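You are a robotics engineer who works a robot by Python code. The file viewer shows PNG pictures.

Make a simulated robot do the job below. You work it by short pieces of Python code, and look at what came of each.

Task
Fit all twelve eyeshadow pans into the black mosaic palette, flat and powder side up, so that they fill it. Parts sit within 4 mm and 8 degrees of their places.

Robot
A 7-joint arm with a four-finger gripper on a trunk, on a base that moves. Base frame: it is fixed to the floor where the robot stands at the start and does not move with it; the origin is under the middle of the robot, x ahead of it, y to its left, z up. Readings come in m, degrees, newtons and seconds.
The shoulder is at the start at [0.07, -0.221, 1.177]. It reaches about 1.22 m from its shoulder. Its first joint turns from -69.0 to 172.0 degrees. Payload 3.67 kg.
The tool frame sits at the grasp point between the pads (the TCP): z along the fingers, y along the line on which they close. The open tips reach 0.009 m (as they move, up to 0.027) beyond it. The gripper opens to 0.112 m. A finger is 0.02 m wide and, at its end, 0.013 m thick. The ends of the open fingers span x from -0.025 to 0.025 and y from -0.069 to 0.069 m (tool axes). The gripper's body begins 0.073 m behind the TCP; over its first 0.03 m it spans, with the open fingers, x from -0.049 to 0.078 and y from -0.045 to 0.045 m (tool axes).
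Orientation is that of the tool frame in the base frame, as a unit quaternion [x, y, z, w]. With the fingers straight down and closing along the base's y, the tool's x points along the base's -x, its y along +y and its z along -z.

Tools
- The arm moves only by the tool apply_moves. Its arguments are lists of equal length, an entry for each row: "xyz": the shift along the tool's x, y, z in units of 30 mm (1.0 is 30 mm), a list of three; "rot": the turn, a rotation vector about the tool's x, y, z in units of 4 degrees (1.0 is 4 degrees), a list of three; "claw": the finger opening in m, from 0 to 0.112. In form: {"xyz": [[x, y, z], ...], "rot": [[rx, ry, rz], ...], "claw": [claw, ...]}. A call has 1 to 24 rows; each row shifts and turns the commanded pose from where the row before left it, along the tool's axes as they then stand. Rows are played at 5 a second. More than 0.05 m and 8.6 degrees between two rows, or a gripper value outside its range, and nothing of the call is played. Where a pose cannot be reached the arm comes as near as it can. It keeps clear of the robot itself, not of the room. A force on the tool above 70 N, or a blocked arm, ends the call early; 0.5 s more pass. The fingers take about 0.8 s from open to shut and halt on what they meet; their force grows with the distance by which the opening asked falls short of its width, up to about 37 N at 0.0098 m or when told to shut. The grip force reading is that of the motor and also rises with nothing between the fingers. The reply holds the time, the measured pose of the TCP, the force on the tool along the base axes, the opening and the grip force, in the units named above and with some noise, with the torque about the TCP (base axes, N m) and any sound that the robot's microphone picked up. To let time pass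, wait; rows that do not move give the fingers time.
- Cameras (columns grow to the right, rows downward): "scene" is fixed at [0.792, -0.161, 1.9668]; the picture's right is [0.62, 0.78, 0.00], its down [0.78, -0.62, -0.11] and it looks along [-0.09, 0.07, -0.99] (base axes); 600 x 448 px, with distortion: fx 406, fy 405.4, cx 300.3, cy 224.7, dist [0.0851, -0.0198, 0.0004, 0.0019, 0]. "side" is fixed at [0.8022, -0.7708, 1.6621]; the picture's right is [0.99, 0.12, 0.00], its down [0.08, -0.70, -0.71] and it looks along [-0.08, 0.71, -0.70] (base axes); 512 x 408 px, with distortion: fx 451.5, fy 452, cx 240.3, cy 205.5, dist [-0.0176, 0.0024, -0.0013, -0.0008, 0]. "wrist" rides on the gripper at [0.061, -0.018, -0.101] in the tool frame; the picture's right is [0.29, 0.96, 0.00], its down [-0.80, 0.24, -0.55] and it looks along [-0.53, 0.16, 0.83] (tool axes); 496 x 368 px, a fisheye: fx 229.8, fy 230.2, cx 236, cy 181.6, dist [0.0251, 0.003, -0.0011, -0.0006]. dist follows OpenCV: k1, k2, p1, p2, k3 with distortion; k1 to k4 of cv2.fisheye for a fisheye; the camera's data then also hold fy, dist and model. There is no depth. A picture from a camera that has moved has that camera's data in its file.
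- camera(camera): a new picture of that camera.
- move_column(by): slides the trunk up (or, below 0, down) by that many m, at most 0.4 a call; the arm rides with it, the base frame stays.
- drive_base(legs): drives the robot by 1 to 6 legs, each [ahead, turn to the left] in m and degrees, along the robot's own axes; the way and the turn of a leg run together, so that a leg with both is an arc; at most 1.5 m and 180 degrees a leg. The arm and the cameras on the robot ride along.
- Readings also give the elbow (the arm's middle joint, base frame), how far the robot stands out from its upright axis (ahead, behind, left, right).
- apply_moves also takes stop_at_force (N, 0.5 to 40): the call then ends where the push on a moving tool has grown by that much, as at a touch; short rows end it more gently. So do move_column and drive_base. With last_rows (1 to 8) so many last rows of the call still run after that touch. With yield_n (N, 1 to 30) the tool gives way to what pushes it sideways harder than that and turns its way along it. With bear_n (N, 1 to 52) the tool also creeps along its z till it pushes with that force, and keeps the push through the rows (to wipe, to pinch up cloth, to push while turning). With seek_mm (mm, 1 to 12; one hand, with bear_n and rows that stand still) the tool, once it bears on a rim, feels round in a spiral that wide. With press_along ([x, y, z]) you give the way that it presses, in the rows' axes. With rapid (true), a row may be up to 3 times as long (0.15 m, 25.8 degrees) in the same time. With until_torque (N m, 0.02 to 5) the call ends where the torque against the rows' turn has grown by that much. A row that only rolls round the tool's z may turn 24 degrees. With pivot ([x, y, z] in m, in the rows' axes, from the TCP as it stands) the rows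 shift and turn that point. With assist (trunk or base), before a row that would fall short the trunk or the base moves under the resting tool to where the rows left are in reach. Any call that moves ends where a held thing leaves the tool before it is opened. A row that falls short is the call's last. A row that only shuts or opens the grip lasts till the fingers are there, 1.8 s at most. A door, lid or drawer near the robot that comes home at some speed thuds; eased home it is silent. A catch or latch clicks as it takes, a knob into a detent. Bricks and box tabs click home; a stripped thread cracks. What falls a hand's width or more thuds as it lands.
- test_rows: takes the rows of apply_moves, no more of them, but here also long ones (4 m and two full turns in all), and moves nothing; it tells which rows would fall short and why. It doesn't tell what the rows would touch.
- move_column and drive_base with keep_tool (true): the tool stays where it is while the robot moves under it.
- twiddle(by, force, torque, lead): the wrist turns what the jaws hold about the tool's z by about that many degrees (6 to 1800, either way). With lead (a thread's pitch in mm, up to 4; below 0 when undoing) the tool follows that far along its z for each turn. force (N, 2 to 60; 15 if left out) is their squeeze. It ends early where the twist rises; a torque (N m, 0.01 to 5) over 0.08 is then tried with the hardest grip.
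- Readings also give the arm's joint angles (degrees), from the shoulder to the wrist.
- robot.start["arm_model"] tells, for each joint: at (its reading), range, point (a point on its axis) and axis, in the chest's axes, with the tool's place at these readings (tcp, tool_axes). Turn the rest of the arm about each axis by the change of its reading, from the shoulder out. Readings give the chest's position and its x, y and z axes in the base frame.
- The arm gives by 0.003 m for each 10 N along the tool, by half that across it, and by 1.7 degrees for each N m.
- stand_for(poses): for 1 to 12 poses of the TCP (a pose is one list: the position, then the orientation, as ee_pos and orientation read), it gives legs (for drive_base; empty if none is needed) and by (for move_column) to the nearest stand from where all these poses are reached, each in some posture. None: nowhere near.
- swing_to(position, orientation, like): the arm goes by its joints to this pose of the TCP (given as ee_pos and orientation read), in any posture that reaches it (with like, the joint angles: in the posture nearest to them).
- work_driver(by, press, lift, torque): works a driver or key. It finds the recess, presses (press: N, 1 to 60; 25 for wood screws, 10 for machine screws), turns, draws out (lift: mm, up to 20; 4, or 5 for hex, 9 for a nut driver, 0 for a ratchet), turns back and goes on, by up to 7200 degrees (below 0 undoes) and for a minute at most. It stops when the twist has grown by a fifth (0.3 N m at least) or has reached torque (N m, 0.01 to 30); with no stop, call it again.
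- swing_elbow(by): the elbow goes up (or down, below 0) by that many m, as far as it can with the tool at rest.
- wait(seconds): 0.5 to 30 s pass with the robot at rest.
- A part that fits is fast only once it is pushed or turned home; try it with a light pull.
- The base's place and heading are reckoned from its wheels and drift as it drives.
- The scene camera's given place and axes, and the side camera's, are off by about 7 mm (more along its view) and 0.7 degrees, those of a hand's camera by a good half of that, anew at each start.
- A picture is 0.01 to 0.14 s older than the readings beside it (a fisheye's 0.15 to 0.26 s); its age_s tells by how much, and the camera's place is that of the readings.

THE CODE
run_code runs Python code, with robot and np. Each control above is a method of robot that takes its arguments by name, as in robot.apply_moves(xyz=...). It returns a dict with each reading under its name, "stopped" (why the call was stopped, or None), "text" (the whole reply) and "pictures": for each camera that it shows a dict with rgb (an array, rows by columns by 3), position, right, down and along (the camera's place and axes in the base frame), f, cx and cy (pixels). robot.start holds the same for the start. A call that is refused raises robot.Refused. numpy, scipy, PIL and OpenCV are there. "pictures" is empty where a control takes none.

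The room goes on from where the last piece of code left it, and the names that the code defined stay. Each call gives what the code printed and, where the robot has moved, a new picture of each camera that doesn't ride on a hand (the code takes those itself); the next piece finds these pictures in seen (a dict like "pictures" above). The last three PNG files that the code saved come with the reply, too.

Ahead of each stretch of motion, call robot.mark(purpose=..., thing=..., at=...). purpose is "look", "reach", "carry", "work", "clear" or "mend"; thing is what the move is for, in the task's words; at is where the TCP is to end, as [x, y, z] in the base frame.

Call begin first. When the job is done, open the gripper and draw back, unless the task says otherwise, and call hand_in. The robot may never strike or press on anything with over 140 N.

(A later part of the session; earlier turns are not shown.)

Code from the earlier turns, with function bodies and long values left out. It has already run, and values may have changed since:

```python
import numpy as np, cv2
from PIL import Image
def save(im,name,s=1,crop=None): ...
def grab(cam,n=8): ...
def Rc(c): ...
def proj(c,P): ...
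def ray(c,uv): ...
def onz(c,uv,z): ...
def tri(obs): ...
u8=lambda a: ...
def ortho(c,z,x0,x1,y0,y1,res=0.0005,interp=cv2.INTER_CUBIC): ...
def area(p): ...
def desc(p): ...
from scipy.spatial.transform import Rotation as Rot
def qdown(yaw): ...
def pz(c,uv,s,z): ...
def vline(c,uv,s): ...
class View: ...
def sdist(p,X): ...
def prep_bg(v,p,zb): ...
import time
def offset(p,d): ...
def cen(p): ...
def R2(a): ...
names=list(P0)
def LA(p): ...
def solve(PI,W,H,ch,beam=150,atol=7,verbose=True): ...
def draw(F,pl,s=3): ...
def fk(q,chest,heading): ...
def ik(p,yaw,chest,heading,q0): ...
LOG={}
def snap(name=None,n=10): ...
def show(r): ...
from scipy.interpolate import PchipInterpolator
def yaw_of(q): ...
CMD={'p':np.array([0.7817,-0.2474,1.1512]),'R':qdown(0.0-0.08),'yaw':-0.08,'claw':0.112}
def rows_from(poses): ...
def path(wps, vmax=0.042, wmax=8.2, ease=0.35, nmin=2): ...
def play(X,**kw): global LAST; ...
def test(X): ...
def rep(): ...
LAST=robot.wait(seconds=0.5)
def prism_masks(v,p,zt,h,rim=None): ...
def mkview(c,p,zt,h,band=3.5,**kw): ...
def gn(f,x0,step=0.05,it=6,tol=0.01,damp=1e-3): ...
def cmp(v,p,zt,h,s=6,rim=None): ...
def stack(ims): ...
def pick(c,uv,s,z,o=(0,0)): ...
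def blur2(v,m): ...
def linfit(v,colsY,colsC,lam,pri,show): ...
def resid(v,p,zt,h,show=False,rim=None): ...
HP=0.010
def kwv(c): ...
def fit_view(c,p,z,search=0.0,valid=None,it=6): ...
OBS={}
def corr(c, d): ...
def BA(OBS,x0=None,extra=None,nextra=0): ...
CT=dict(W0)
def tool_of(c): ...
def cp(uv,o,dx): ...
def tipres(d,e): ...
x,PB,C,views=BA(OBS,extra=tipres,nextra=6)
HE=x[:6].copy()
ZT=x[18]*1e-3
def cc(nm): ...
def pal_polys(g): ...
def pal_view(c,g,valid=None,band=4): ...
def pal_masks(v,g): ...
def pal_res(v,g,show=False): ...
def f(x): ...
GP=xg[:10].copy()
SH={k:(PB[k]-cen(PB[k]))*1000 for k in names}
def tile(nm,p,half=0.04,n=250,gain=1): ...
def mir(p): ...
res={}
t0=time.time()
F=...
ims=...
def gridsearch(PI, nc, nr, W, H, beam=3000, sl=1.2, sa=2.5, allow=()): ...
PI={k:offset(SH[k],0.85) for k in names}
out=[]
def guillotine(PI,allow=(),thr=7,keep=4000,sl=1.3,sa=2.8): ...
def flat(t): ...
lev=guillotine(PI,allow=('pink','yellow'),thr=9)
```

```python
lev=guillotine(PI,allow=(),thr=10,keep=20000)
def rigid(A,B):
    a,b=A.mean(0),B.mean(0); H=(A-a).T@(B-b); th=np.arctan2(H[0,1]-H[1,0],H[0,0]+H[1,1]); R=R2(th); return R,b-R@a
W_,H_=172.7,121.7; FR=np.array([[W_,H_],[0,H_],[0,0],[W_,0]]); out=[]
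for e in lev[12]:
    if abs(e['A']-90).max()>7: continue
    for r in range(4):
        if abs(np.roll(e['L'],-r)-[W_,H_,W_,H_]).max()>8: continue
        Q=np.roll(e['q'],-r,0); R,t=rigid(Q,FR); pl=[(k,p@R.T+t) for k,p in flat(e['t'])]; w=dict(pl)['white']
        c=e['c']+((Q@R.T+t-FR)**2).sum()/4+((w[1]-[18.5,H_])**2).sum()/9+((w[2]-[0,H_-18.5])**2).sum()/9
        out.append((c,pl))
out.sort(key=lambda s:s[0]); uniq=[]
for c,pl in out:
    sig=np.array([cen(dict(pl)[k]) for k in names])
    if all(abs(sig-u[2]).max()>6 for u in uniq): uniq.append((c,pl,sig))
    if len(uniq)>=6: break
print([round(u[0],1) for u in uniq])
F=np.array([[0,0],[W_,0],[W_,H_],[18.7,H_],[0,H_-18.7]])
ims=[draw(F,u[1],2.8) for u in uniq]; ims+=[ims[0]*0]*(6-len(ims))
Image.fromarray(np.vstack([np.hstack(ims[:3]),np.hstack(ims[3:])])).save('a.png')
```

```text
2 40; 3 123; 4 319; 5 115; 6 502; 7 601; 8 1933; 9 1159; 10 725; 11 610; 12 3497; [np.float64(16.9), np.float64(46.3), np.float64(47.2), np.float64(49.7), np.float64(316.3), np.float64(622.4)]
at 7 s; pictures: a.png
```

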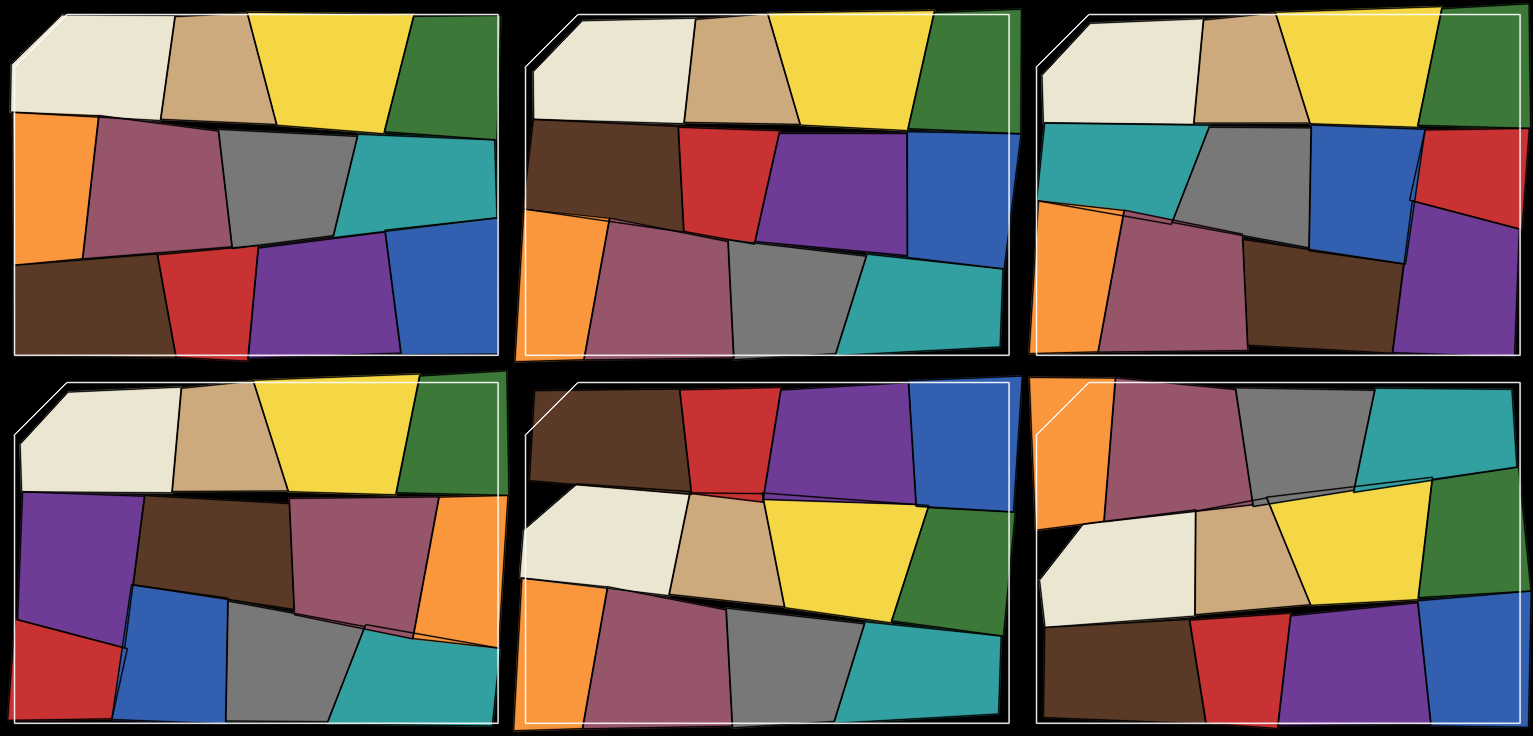

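```python
ROWS=[['white','tan','yellow','green'],['orange','pink','gray','teal'],['brown','red','purple','blue']]
SOL=dict(uniq[0][1])
def isect(a,b,c,d):
    a,b,c,d=map(np.array,(a,b,c,d)); t=np.linalg.solve(np.c_[b-a,c-d],c-a); return a+(b-a)*t[0]
def cells(x):
    # x: W,H,ch,g(half gap),g2(rim gap), 4 row-line heights, 18 cut ends
    W,H,ch,g,g2=x[:5]; ln=[((0,H),(W,H)),((0,x[5]),(W,x[6])),((0,x[7]),(W,x[8])),((0,0),(W,0))]; out={}
    for i,row in enumerate(ROWS):
        yy=lambda l,u:l[0][1]+(l[1][1]-l[0][1])*u/W
        xt=[0,*x[9+6*i:12+6*i],W]; xb=[0,*x[12+6*i:15+6*i],W]
        for j,k in enumerate(row):
            p=[(xt[j+1],yy(ln[i],xt[j+1])),(xt[j],yy(ln[i],xt[j])),(xb[j],yy(ln[i+1],xb[j])),(xb[j+1],yy(ln[i+1],xb[j+1]))]
            d=[g2 if i==0 else g,g2 if j==0 else g,g2 if i==2 else g,g2 if j==3 else g]
            if k=='white': p=[p[0],(ch,H),(0,H-ch),p[2],p[3]]; d=[g2]+d
            out[k]=offset(np.array(p,float),-np.array(d))
    return out
xl=np.r_[172.7,121.7,18.7,0.85,0.85,86.5,77,32,49, 57,83,142,52,93,132, 30,73,122,24,77,114, 51,87,132,57,83,138]
CE=cells(xl); ROLL={k:int(np.argmin([np.linalg.norm(np.roll(SOL[k],-r,0)-CE[k]) for r in range(len(SOL[k]))])) for k in names}
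print(ROLL)
POS={k:np.roll(PB['white2' if k=='white' else k],-ROLL[k],0) for k in names}   # vertex order: top right, top left, ... as in the palette
MEAS={k:[(POS[k]*1000,0.6)] for k in names}; MEAS['white']=[(POS['white']*1000,0.2)]; MEAS['pink']=[(POS['pink']*1000,3.0)]
def layout(x0,Wp=(172.7,0.7),Hp=(121.7,0.7),chp=(18.7,1)):
    def f(x):
        c=cells(x); r=[[(x[0]-Wp[0])/Wp[1],(x[1]-Hp[0])/Hp[1],(x[2]-chp[0])/chp[1],(x[3]-x[4])/0.4]]
        for k in names:
            for p,s in MEAS[k]:
                R,t=rigid(p,c[k]); r.append((p@R.T+t-c[k]).ravel()/s)
        return np.concatenate(r)
    x,r,Hs=gn(f,x0,step=0.01,it=20,tol=0.001,damp=1e-8); print('layout rms',np.sqrt(np.mean(r**2)).round(2),x.round(2)); return x
xl=layout(xl); CE=cells(xl)
for k in names:
    p=POS[k]*1000; R,t=rigid(p,CE[k]); print(k,*desc(CE[k]/1000),'res',np.linalg.norm(p@R.T+t-CE[k],axis=1).round(1),'turn',round(np.degrees(np.arctan2(R[1,0],R[0,0]))+GP[2]))
m=mir(POS['pink']*1000)
for r in range(4):
    p=np.roll(m,r,0); R,t=rigid(p,CE['pink']); print('mirrored pink',np.linalg.norm(p@R.T+t-CE['pink'],axis=1).round(1))
Image.fromarray(draw(F,list(CE.items()),6)).save('a.png')
```

```text
{'purple': 1, 'red': 2, 'teal': 0, 'orange': 2, 'white': 0, 'yellow': 3, 'blue': 0, 'gray': 3, 'tan': 0, 'pink': 0, 'brown': 0, 'green': 3}
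layout rms 0.47 [173.16 121.11  18.01   0.79   0.94  86.29  76.66  31.87  48.6   58.6   83.84 142.78  53.48  94.48 132.77  30.77  74.46 124.13  24.61  78.78 114.77  51.26
  87.51 132.97  58.42  83.53 137.94]
purple [44.2 38.9 52.6 43.2] [ 90.8 101.2  84.4  83.7] res [0.5 0.8 0.4 0.9] turn 93
red [34.6 35.8 23.8 38.7] [ 78.8  84.5 101.   95.6] res [0.4 0.1 0.3 0.8] turn 34
teal [47.6 35.8 56.7 26.6] [ 93.2 101.2  70.1  95.5] res [0.2 0.1 0.2 0.2] turn -167
orange [29.  52.7 23.1 49.2] [ 86.2  86.8  84.5 102.5] res [0.3 0.1 0.1 0.3] turn -42
white [39.3 24.7 15.7 51.9 36.4] [ 82.3 135.  135.   93.2  94.5] res [0.  0.1 0.1 0.2 0.1] turn 136
yellow [56.8 39.7 37.1 41.6] [ 76.7  75.1 108.1 100.2] res [0.4 0.4 0.1 0.4] turn -71
blue [38.6 43.3 33.6 46.8] [84.5 89.2 96.3 90. ] res [0.2 0.2 0.2 0.2] turn -159
gray [47.9 41.2 34.8 36.1] [ 78.8  81.   90.3 109.9] res [0.6 0.1 0.1 0.6] turn -125
tan [24.  36.4 39.1 39.6] [104.9  97.7  85.5  71.9] res [0.5 0.8 0.4 0.3] turn -192
pink [42.3 49.  52.6 41.4] [99.  93.8 77.5 89.7] res [1.7 1.  1.1 0.2] turn -161
brown [49.9 30.2 56.5 35.7] [95.5 95.5 90.  79. ] res [0.1 0.4 0.3 0.3] turn -196
green [28.9 41.7 38.5 42.7] [ 90.  103.3  79.8  86.8] res [0.5 0.6 0.2 0.2] turn -87
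mirrored pink [4.5 5.  5.9 5.2]
mirrored pink [1.9 2.2 2.2 1.2]
mirrored pink [4.  4.1 4.9 4.3]
mirrored pink [5.4 5.2 8.1 8. ]
at 7 s; pictures: a.png
```

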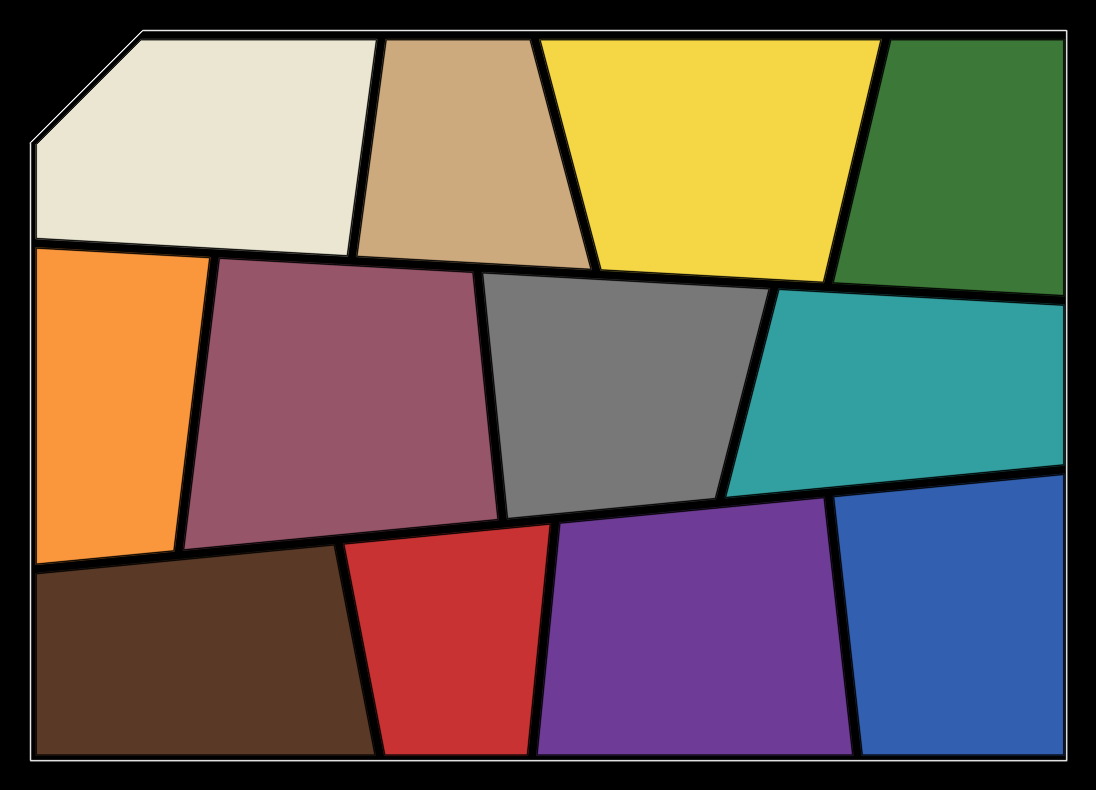

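```python
TCPX=None
def tipz(w): return -0.0255+np.sqrt(0.052**2-(w/2-0.0168)**2)
print([round(tipz(w)*1000,1) for w in (0.112,0.0748,0.0495,0.036,0.025)])
def gmask(w,grow=1.5):
    c=corr(CT,HE); m=np.zeros((368,496),np.uint8); t=tipz(w)
    def hull(P):
        P=np.array(P); E=np.concatenate([P[i]+(P[j]-P[i])*np.linspace(0,1,6)[:,None] for i in range(len(P)) for j in range(i)])
        cv2.fillConvexPoly(m,np.round(cv2.convexHull(proj(c,E).astype(np.float32))*16).astype(np.int32),1,shift=4)
    for s in (-1,1):
        for x0,x1 in ((0.005,0.025),(-0.025,-0.005)):
            hull([[x,s*y,z] for x in (x0,x1) for y,z in ((w/2,t),(w/2+0.014,t),(w/2,t-0.03),(w/2+0.016,t-0.03))])
            hull([[x,s*y,z] for x in (x0-.002,x1+.002) for y,z in ((w/2+.002,t-0.03),(w/2+0.022,t-0.028),(w/2+0.022,t-0.045),(w/2+.001,t-0.042))])
            hull([[x,s*y,z] for x in (x0,x1) for y,z in ((w/2+.001,t-0.04),(w/2+0.02,t-0.04),(0.016,-0.062),(0.036,-0.066))])
    cv2.fillPoly(m,[np.array([(0,330),(35,270),(70,250),(90,224),(120,212),(150,222),(168,250),(180,255),(355,280),(366,266),(385,262),(408,278),(420,300),(440,330),(460,368),(0,368)])],1)
    U,V=np.meshgrid(np.arange(496),np.arange(368)); m[np.hypot(U-236,V-181.6)>262]=1
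    return cv2.distanceTransform(1-m,cv2.DIST_L2,3)>grow
ims=[]
for nm,w_ in (('v4',0.0495),('v2',0.0748)):
    im=LOG[nm]['rgb'].copy(); im[~gmask(w_)]*=[1.6,0.7,0.7]; ims.append(cv2.resize(u8(im),None,fx=1.6,fy=1.6))
Image.fromarray(np.hstack(ims)).save('a.png')
# grasp: flush edge index (palette order), TCP's shift along the edge from the centroid
FLUSH={'white':0,'tan':2,'yellow':0,'green':2,'orange':1,'pink':2,'gray':0,'teal':2,'brown':2,'red':0,'purple':2,'blue':0}
def grasp_of(k,p,shift=None):
    i=FLUSH[k]; a,b=p[i],p[(i+1)%len(p)]; e=(b-a)/np.linalg.norm(b-a); n=np.array([-e[1],e[0]])
    d=(p-a)@n; j=int(np.argmax(d)); w=d[j]; s=(p-a)@e; sc=(cen(p)-a)@e
    s0=np.clip(sc,s[j]-0.019,s[j]+0.019) if shift is None else sc+shift
    return a+e*s0+n*w/2,np.degrees(np.arctan2(e[1],e[0])),w,(s-s0)
for k in names:
    g_,yw,w_,s=grasp_of(k,CE[k]/1000); print(k,round(w_*1000,1),(s*1000).round(),'place yaw',round(yw+GP[2]),'pick yaw',round(grasp_of(k,POS[k])[1]))
```

```text
[np.float64(8.7), np.float64(22.2), np.float64(25.9), np.float64(26.5), np.float64(26.3)]
purple 42.9 [ 19. -25. -29.  24.] place yaw -21 pick yaw -113
red 38.0 [-18.  17.  13. -11.] place yaw -195 pick yaw 131
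teal 33.7 [ 28. -19. -31.  26.] place yaw -15 pick yaw 152
orange 28.9 [-19. -21.  32.  30.] place yaw -111 pick yaw -68
white 36.0 [-24.  15.  33.  33. -19.] place yaw 159 pick yaw 24
yellow 40.4 [-28.  29.  19. -18.] place yaw 159 pick yaw -129
blue 46.6 [-20.  19.  18. -15.] place yaw -195 pick yaw -36
gray 40.7 [-25.  23.  17. -18.] place yaw 156 pick yaw -79
tan 37.7 [  9. -15. -18.  22.] place yaw -24 pick yaw 168
pink 47.8 [ 24. -18. -28.  24.] place yaw -15 pick yaw 146
brown 35.0 [ 19. -31. -31.  26.] place yaw -21 pick yaw 175
green 42.6 [ 16. -13. -21.  18.] place yaw -24 pick yaw 63
at 7 s; pictures: a.png
```

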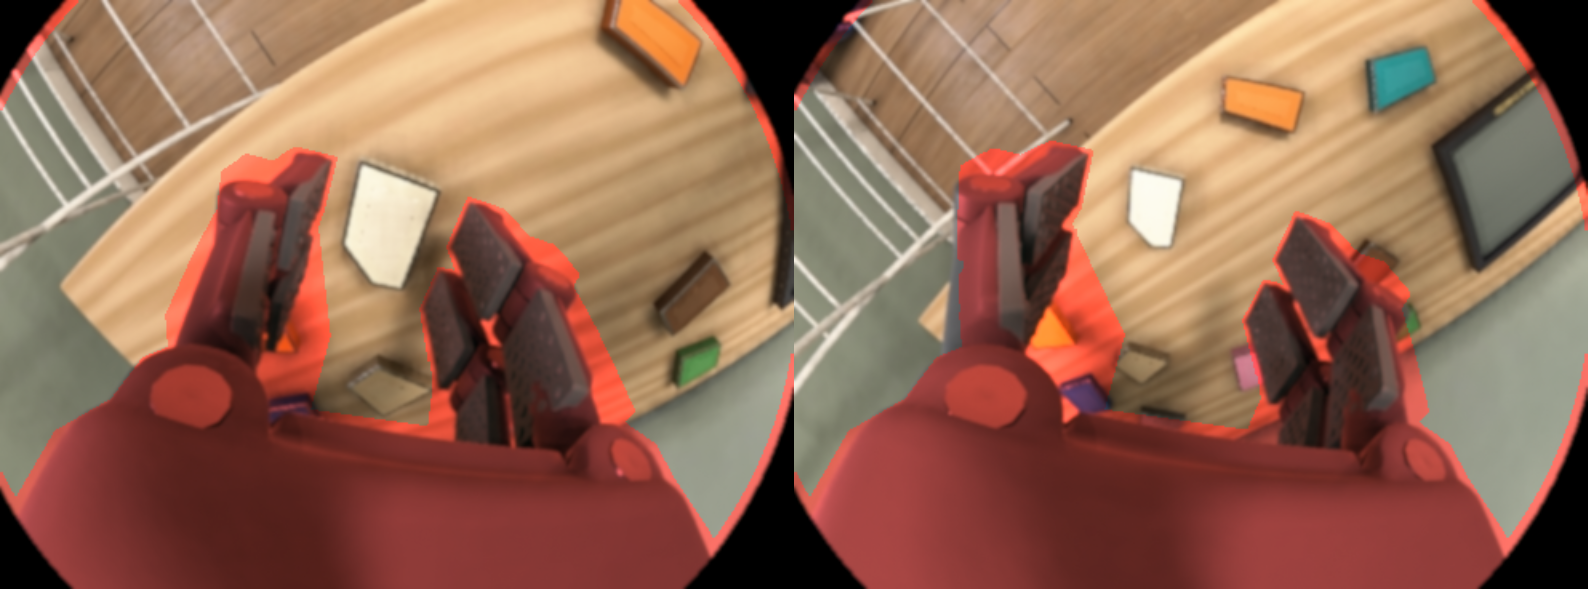

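```python
def gmask(w,grow=1.5):
    c=corr(CT,HE); m=np.zeros((368,496),np.uint8); t=tipz(w)
    def hull(P):
        P=np.array(P); E=np.concatenate([P[i]+(P[j]-P[i])*np.linspace(0,1,6)[:,None] for i in range(len(P)) for j in range(i)])
        cv2.fillConvexPoly(m,np.round(cv2.convexHull(proj(c,E).astype(np.float32))*16).astype(np.int32),1,shift=4)
    for s in (-1,1):
        for x0,x1 in ((0.005,0.025),(-0.025,-0.005)):
            hull([[x,s*y,z] for x in (x0,x1) for y,z in ((w/2,t),(w/2+0.014,t),(w/2,t-0.03),(w/2+0.016,t-0.03))])
            hull([[x,s*y,z] for x in (x0-.002,x1+.002) for y,z in ((w/2+.002,t-0.03),(w/2+0.023,t-0.028),(w/2+0.023,t-0.045),(w/2+.001,t-0.042))])
            hull([[x,s*y,z] for x in (x0,x1) for y,z in ((w/2+.001,t-0.04),(w/2+0.02,t-0.04),(0.015+w*0.17,-0.058),(0.041,-0.066))])
    cv2.fillPoly(m,[np.array([(0,330),(35,270),(70,250),(90,224),(120,212),(150,222),(168,250),(180,255),(355,280),(366,266),(385,262),(408,278),(420,300),(440,330),(460,368),(0,368)])],1)
    U,V=np.meshgrid(np.arange(496),np.arange(368)); m[np.hypot(U-236,V-181.6)>262]=1
    return cv2.distanceTransform(1-m,cv2.DIST_L2,3)>grow
OFF={'p':np.zeros(3),'R':Rot.identity()}
DES=np.r_[CMD['p'],CMD['yaw'],CMD['claw']]     # the wanted pose: x,y,z,yaw,claw
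def pose_now():
    return tool_of(robot.camera(camera='wrist')['pictures']['wrist'])
def sync(c=None,quiet=False):
    # learn the standing error between commanded and measured pose
    global DES
    p,R=pose_now() if c is None else tool_of(c); R=Rot.from_matrix(R)
    OFF['p']=p-CMD['p']; OFF['R']=R*CMD['R'].inv(); DES[:3]=p
    if not quiet: print('at',p.round(4),'off mm',(OFF['p']*1000).round(2),'deg',np.degrees(OFF['R'].as_rotvec()).round(2),'tilt/yaw err',np.degrees((R*qdown(DES[3]).inv()).as_rotvec()).round(2))
def path(wps,vmax=0.042,wmax=8.0,ease=0.35,nmin=2,still=0):
    W=np.array([DES]+[np.array(w,float) for w in wps])
    d=np.maximum(np.maximum(np.linalg.norm(np.diff(W[:,:3],axis=0),axis=1)/vmax,abs(np.diff(W[:,3]))/wmax),1e-3)
    s=np.r_[0,np.cumsum(d)]; f=PchipInterpolator(s,W); u=np.linspace(0,s[-1],800); X=f(u)
    dd=np.maximum(np.linalg.norm(np.diff(X[:,:3],axis=0),axis=1)/vmax,abs(np.diff(X[:,3]))/wmax)+1e-9; T=np.r_[0,np.cumsum(dd)]
    n=nmin
    while True:
        wt=np.ones(n)
        if n>=3: wt[0]=0.5; wt[-1]=ease
        if n>=6: wt[-2]=0.75
        if T[-1]/wt.sum()<=1: break
        n+=1
    X=f(np.interp(np.cumsum(wt)/wt.sum()*T[-1],T,u))
    c=DES[4]; end=X[-1,4]
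    for x in X:      # the opening changes in steps of 3.2 mm or more
        if abs(x[4]-c)>=0.0032: c=end if abs(x[4]-end)<0.0032 else x[4]
        x[4]=c
    return np.vstack([X]+[X[-1]]*still)
def cmdrows(X): return [(x[:3]-OFF['p'],OFF['R'].inv()*qdown(x[3]),x[4]) for x in X]
def play(X,**kw):
    global LAST,DES
    X=np.array(X,float); assert len(X)<=48
    for ch in ([X] if len(X)<=24 else [X[:len(X)//2],X[len(X)//2:]]):
        ps=cmdrows(ch); LAST=robot.apply_moves(**rows_from(ps),**kw)
        if LAST['stopped']:
            print('STOPPED:',LAST['stopped']); p,R=pose_now(); CMD.update(p=p-OFF['p'],R=OFF['R'].inv()*Rot.from_matrix(R)); DES[:3]=p; DES[4]=ch[-1][4]; return LAST
        CMD.update(p=ps[-1][0],R=ps[-1][1]); DES=ch[-1].copy()
    return LAST
def test(X):
    X=np.array(X,float)
    if len(X)>24: X=X[np.round(np.linspace(0,len(X)-1,24)).astype(int)]
    return robot.test_rows(**rows_from(cmdrows(X)))['text']
def rep():
    r=LAST; print('t',r['time'],'F',r['contact_force'],'M',r['moment'],'w',r['gripper_width'],'ff',r['finger_force'],'J',r['joint angles'],'elbow',r['elbow'],{k:v for k,v in r.items() if 'sound' in k or 'heard' in k})
def near(a,ref,m=360): return a-m*np.round((a-ref)/m)
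c=snap('v4b',8); q,v,e_,Hs=fit_view(cc(c),POS['white'],ZT,valid=gmask(0.0495)); print(((q-POS['white'])*1000).round(2),e_)
POS['white']=q; g_,yw,wd,s=grasp_of('white',q); yw=near(yw,DES[3],180); print(g_,yw,wd,s)
sync(c)
zg=ZT-0.0045+tipz(wd)
X=path([[*g_,zg+0.014,yw,0.05],[*g_,zg,yw,0.05]],vmax=0.012,still=1); print(X.round(4))
robot.mark(purpose='reach',thing='white eyeshadow pan',at=[*g_,zg])
play(X); rep(); c=snap('g0',10); sync(c)
save(u8(c['rgb']),'a.png',6,(150,60,350,240))
```

```text
[[-0.07  0.26]
 [-0.05  0.31]
 [-0.05  0.36]
 [-0.05  0.35]
 [-0.11  0.28]] 2.7823919955828624
[ 0.96891445 -0.26219496] 23.740642270363956 0.035912399431307564 [-0.02384366  0.01540742  0.0329311   0.0331314  -0.019     ]
at [ 0.9687 -0.2661  0.9416] off mm [ 0.75 -0.1  -0.43] deg [0.19 0.3  0.12] tilt/yaw err [0.19 0.3  0.12]
[[ 0.9688 -0.2642  0.9368 21.7899  0.05  ]
 [ 0.9689 -0.2622  0.9267 23.7406  0.05  ]
 [ 0.9689 -0.2622  0.9164 23.7406  0.05  ]
 [ 0.9689 -0.2622  0.9128 23.7406  0.05  ]
 [ 0.9689 -0.2622  0.9128 23.7406  0.05  ]]
t 7.7 F [-0.8, 0.5, -0.5] M [0.03, 0.0, 0.01] w 0.0495 ff 0.0 J [125.4, 8.5, 6.2, 81.0, -14.6, -45.2, -16.7] elbow [0.6026, -0.2956, 1.4452] {}
at [ 0.9685 -0.2616  0.9138] off mm [0.3  0.45 0.62] deg [-0.13  0.    0.19] tilt/yaw err [-0.33 -0.3   0.07]
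at 8 s; pictures: scene, side, a.png
```

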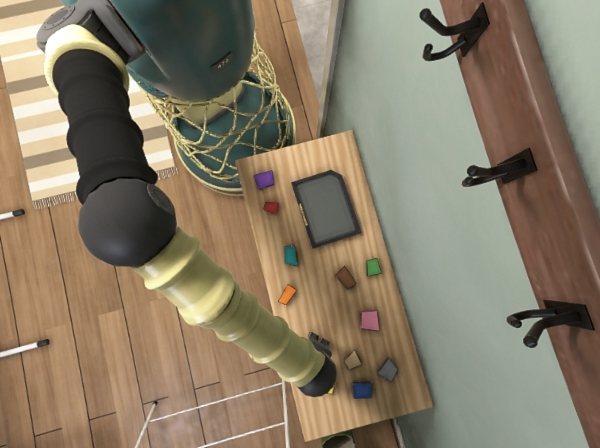

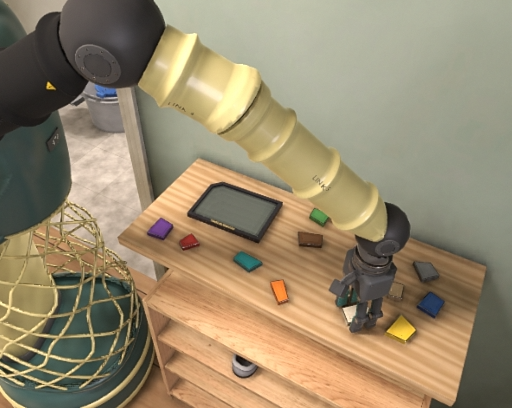

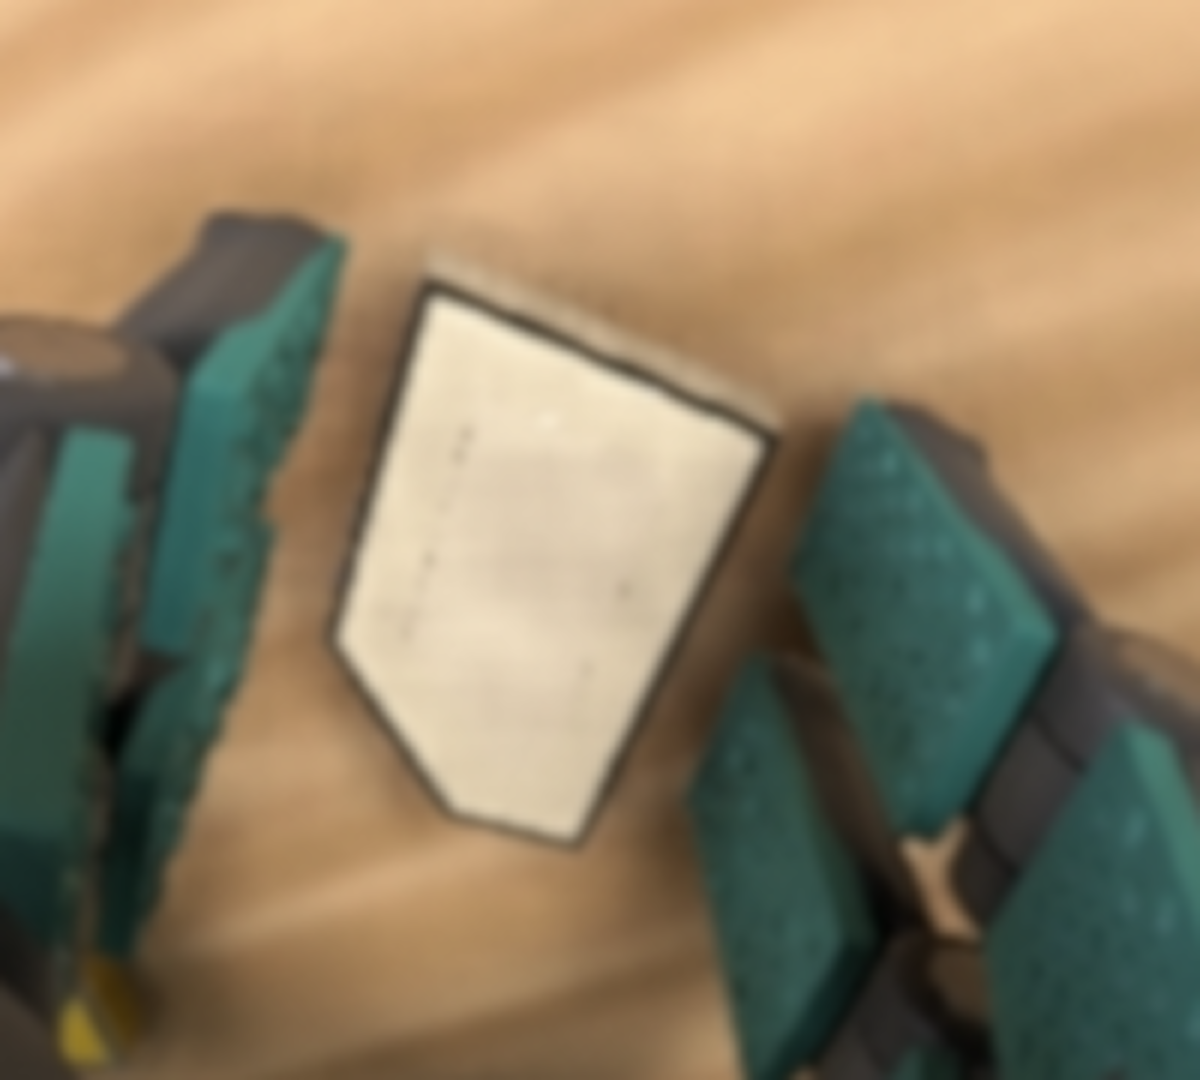

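```python
def addobs(nm,k,key,p,z=None,w=None,search=0,roll=0):
    z=ZT if z is None else z; c=cc(nm); w=LOG[nm]['read']['gripper_width'] if w is None else w
    q,v,e,Hs=fit_view(c,p,z,valid=gmask(w),search=search)
    OBS[nm,key]=dict(uv=proj(c,np.c_[q,np.full(len(q),z)]),q=q,v=v,z=z,H=Hs); return q,v,e
q,v,e=addobs('g0','white','white2',POS['white']); print(((q-POS['white'])*1000).round(2),*desc(q),e)
x,PB,C,views=BA(OBS,extra=tipres,nextra=6); e=x[19+6*len(views):25+6*len(views)]; print('tips',e.round(2)); print(x[19:19+6*len(views)].reshape(-1,6).round(2))
HE=x[:6].copy(); SC=x[6:12].copy(); SD=x[12:18].copy(); ZT=x[18]*1e-3
zg=ZT-0.0045+tipz(wd); print(zg)
robot.mark(purpose='reach',thing='white eyeshadow pan',at=[*g_,zg])
play([[*g_,zg,yw,0.043],[*g_,zg,yw,0.037],[*g_,zg,yw,0.032],[*g_,zg,yw,0.032],[*g_,zg,yw,0.032]]); rep(); c=snap('g1',10); sync(c)
save(u8(c['rgb']),'a.png',6,(150,60,350,240))
```

```text
[[-0.35  0.53]
 [-0.38  0.52]
 [-0.35  0.85]
 [-0.18  0.42]
 [-0.46  0.53]] [39.2 25.  15.4 52.4 36.3] [ 82.5 135.1 135.7  92.5  94.3] 3.5836993576175833
rms 0.87 hand [-0.56  2.76  5.37  0.45 -0.03  0.15] [0.22 0.4  0.81 0.08 0.08 0.08] z 891.09 0.94
scene [-20.47   8.19 -13.69   0.75   1.2   -0.22] side [-13.89   5.4    0.27   0.64   0.86   0.22]
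tips [-0.02  1.15  0.34 -0.04  0.27  0.31]
[[-0.38 -0.09  0.01  0.01 -0.02 -0.  ]
 [ 0.4   0.3  -0.29 -0.08  0.16 -0.1 ]
 [-0.1   0.07  0.41 -0.03 -0.   -0.04]
 [ 0.11 -0.25 -0.78  0.05  0.04  0.  ]
 [ 0.26  0.36  0.22 -0.03 -0.01  0.04]
 [ 0.09 -0.07  0.21  0.01 -0.02  0.03]]
0.9130811738172804
t 9.1 F [-0.5, 0.2, 0.1] M [0.01, -0.01, -0.02] w 0.0364 ff 14.4 J [125.1, 8.8, 6.4, 80.5, -14.4, -45.8, -17.1] elbow [0.6016, -0.3002, 1.4419] {}
at [ 0.9695 -0.2625  0.9127] off mm [0.93 0.16 0.24] deg [-0.02  0.23  0.26] tilt/yaw err [0.11 0.23 0.06]
at 9 s; pictures: scene, side, a.png
```

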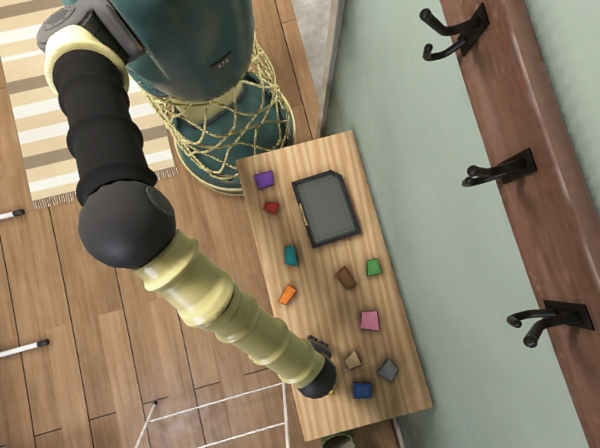

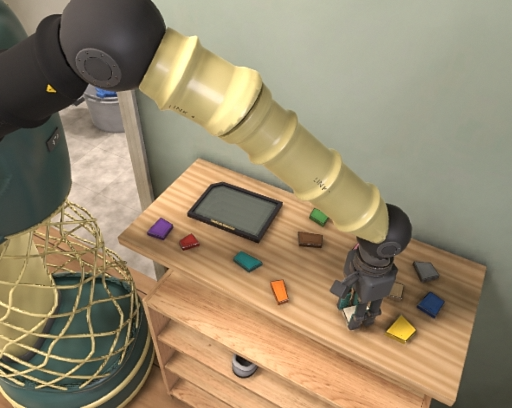

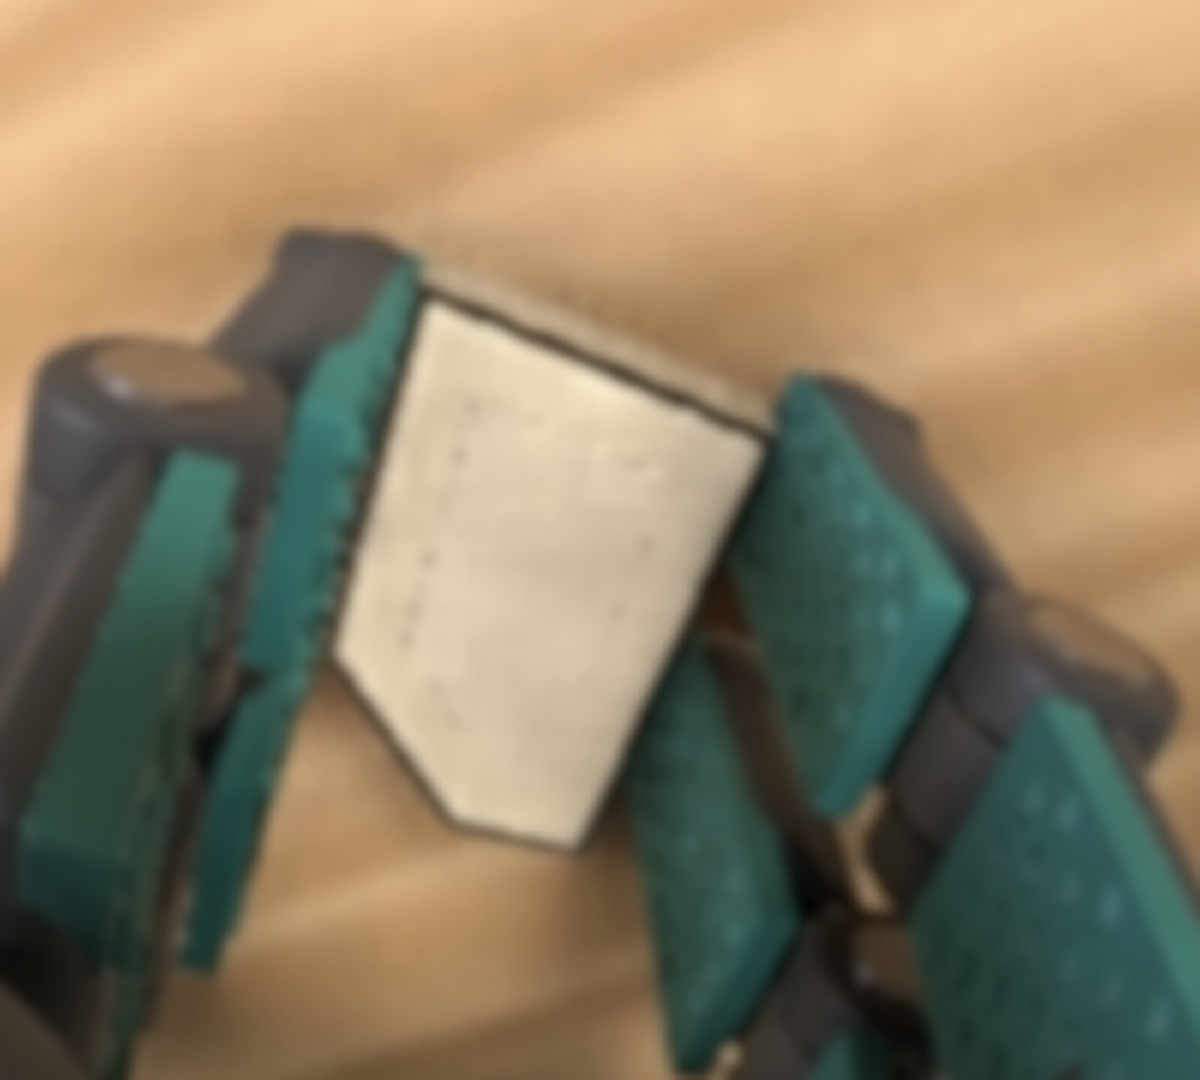

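```python
def fit_rigid(c,shape,z,valid,fz=False,it=6):
    # shape: polygon in the camera's frame of reference; free: x,y,yaw (and z)
    p=shape
    for rep_ in range(2):
        v=mkview(c,p,z,HP,valid=valid,**kwv(c)); m=cen(p)
        T=lambda x:(p-m)@R2(np.radians(x[2])).T+m+x[:2]*1e-3
        x,r,Hs=gn(lambda x:resid(v,T(x),z+(x[3]*1e-3 if fz else 0),HP),np.zeros(4 if fz else 3),step=0.1,it=it,tol=0.02)
        p=T(x); z=z+(x[3]*1e-3 if fz else 0)
        if abs(x).max()<0.5: break
    return p,z,v,np.sqrt(np.mean(r**2))
FL=np.diag([-1.,1,-1])     # hand frame: the tool frame turned so that z is up
def handcam(c):
    q=dict(c); t=corr(CT,HE); q.update(position=FL@t['position'],right=FL@t['right'],down=FL@t['down'],along=FL@t['along']); return q
def to_hand(c,P):
    p,R=tool_of(c); return (np.asarray(P)-p)@R@FL
def to_world(c,P):
    p,R=tool_of(c); return np.asarray(P)@FL@R.T+p
def Z(p,z): return np.c_[p,np.full(len(p),z)]
def pal2w(p,g=None):
    g=GP if g is None else g
    return ((np.asarray(p)-[g[3]/2,g[4]/2])@R2(np.radians(g[2])).T+g[:2])*1e-3
SHAPE={'white':q}
h=to_hand(LOG['g1'],Z(q,ZT)); HELD=dict(k='white',p=h[:,:2],z=h[:,2].mean())
p,z,v,e=fit_rigid(handcam(LOG['g1']),HELD['p'],HELD['z'],gmask(0.0364,1.0)); print((HELD['p']*1000).round(2).tolist(),(p*1000).round(2).tolist(),z,e); HELD['p']=p
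def place_pose(target,ref):
    R,t=rigid(HELD['p'],target); return t,near(np.degrees(np.arctan2(R[1,0],R[0,0])),ref)
t,yp=place_pose(pal2w(CE['white']),160); print(t,yp)
OFF.update(p=np.array([0.0006,0,0]),R=Rot.identity())
X=path([[*g_,0.945,yw+6,0.032],[0.86,-0.15,0.995,75,0.032],[0.715,0.005,0.985,138,0.032]],still=1); print(len(X),test(X))
robot.mark(purpose='carry',thing='white eyeshadow pan',at=[*t,0.919])
play(X); rep(); c=snap('v5',16); sync(c)
save(u8(c['rgb']),'a.png',3)
```

```text
[[-24.38, -16.86], [14.84, -16.9], [32.55, 0.73], [32.75, 16.13], [-19.59, 19.09]] [[-23.53, -18.12], [15.69, -17.8], [33.23, -0.01], [33.3, 15.38], [-19.06, 17.87]] -0.021581883414492044 4.0479667405224715
[0.66488059 0.06065606] 158.93016962541947
17 every row is in reach
t 13.1 F [0.1, -0.5, -0.5] M [0.02, 0.02, 0.02] w 0.0364 ff 14.8 J [138.6, 8.9, 35.6, 115.1, -45.2, -42.3, -77.4] elbow [0.5237, -0.2842, 1.5471] {}
at [0.715  0.0028 0.9855] off mm [ 0.63 -2.18  0.5 ] deg [ 0.01  0.19 -0.14] tilt/yaw err [ 0.01  0.19 -0.14]
at 13 s; pictures: scene, side, a.png
```

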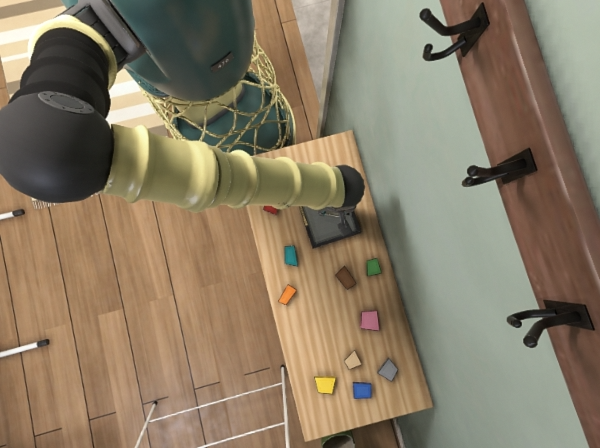

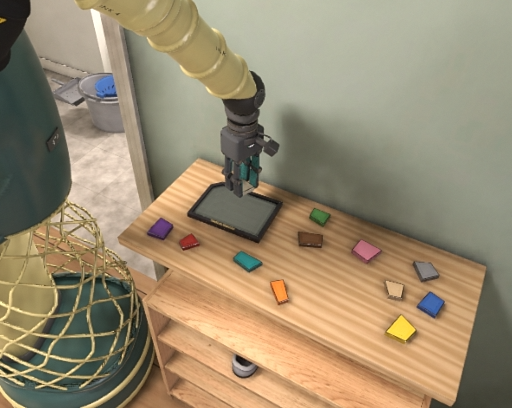

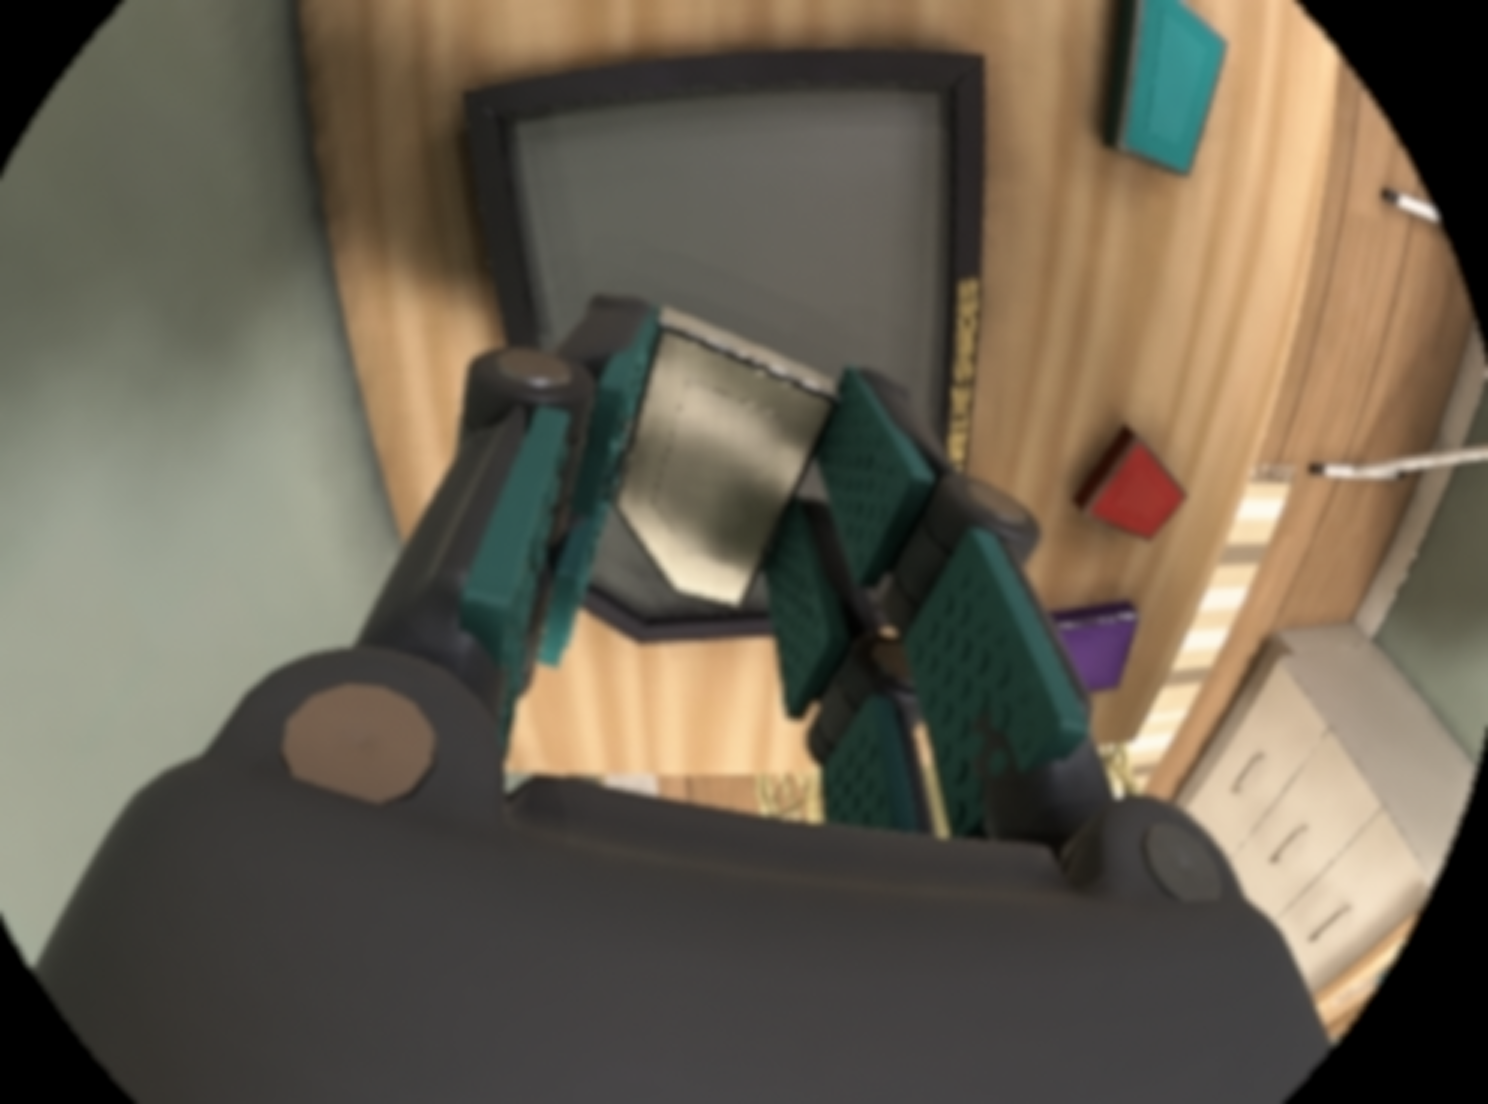

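```python
q,v,e=addobs('v5','red','red',PB['red'],search=0.002); print(((q-PB['red'])*1000).round(2).tolist(),*desc(q),e); ims=[cmp(v,q,ZT,HP,4)]
p,z,v,e=fit_rigid(cc('v5'),PB['teal'],ZT,gmask(0.0364)); print('teal',((p-PB['teal'])*1000).round(2).tolist(),e); ims.append(cmp(v,p,ZT,HP,4))
p,z,v,e=fit_rigid(cc('v5'),PB['purple'],ZT,gmask(0.0364)); print('purple',((p-PB['purple'])*1000).round(2).tolist(),e); ims.append(cmp(v,p,ZT,HP,4))
p,z,v,e=fit_rigid(handcam(LOG['v5']),HELD['p'],HELD['z'],gmask(0.0364,1.0)); print('held',((p-HELD['p'])*1000).round(2).tolist(),e); ims.append(cmp(v,p,z,HP,4))
Image.fromarray(stack(ims)).save('a.png')
save(u8(LOG['v5']['rgb']*2.2),'b.png',7,(145,5,340,130))
Image.fromarray(u8(ortho(cc('v5'),0.893,0.57,0.84,-0.12,0.12,0.00025)*2)).save('c.png')
```

```text
[[-1.44, -4.06], [0.54, -1.87], [0.27, -2.4], [1.31, -2.96]] [23.6 39.1 33.2 38.3] [94.5 99.7 79.7 86.1] 2.4400584898701303
teal [[-0.84, -2.69], [-0.95, -2.84], [-0.86, -2.94], [-0.76, -2.75]] 2.9051856819342765
purple [[1.77, -2.19], [1.34, -3.51], [2.74, -3.97], [3.38, -2.89]] 1.9661603822674178
held [[0.44, 0.19], [0.44, 0.12], [0.48, 0.08], [0.51, 0.08], [0.51, 0.18]] 10.257282279600549
at 13 s; pictures: a.png, b.png, c.png
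```

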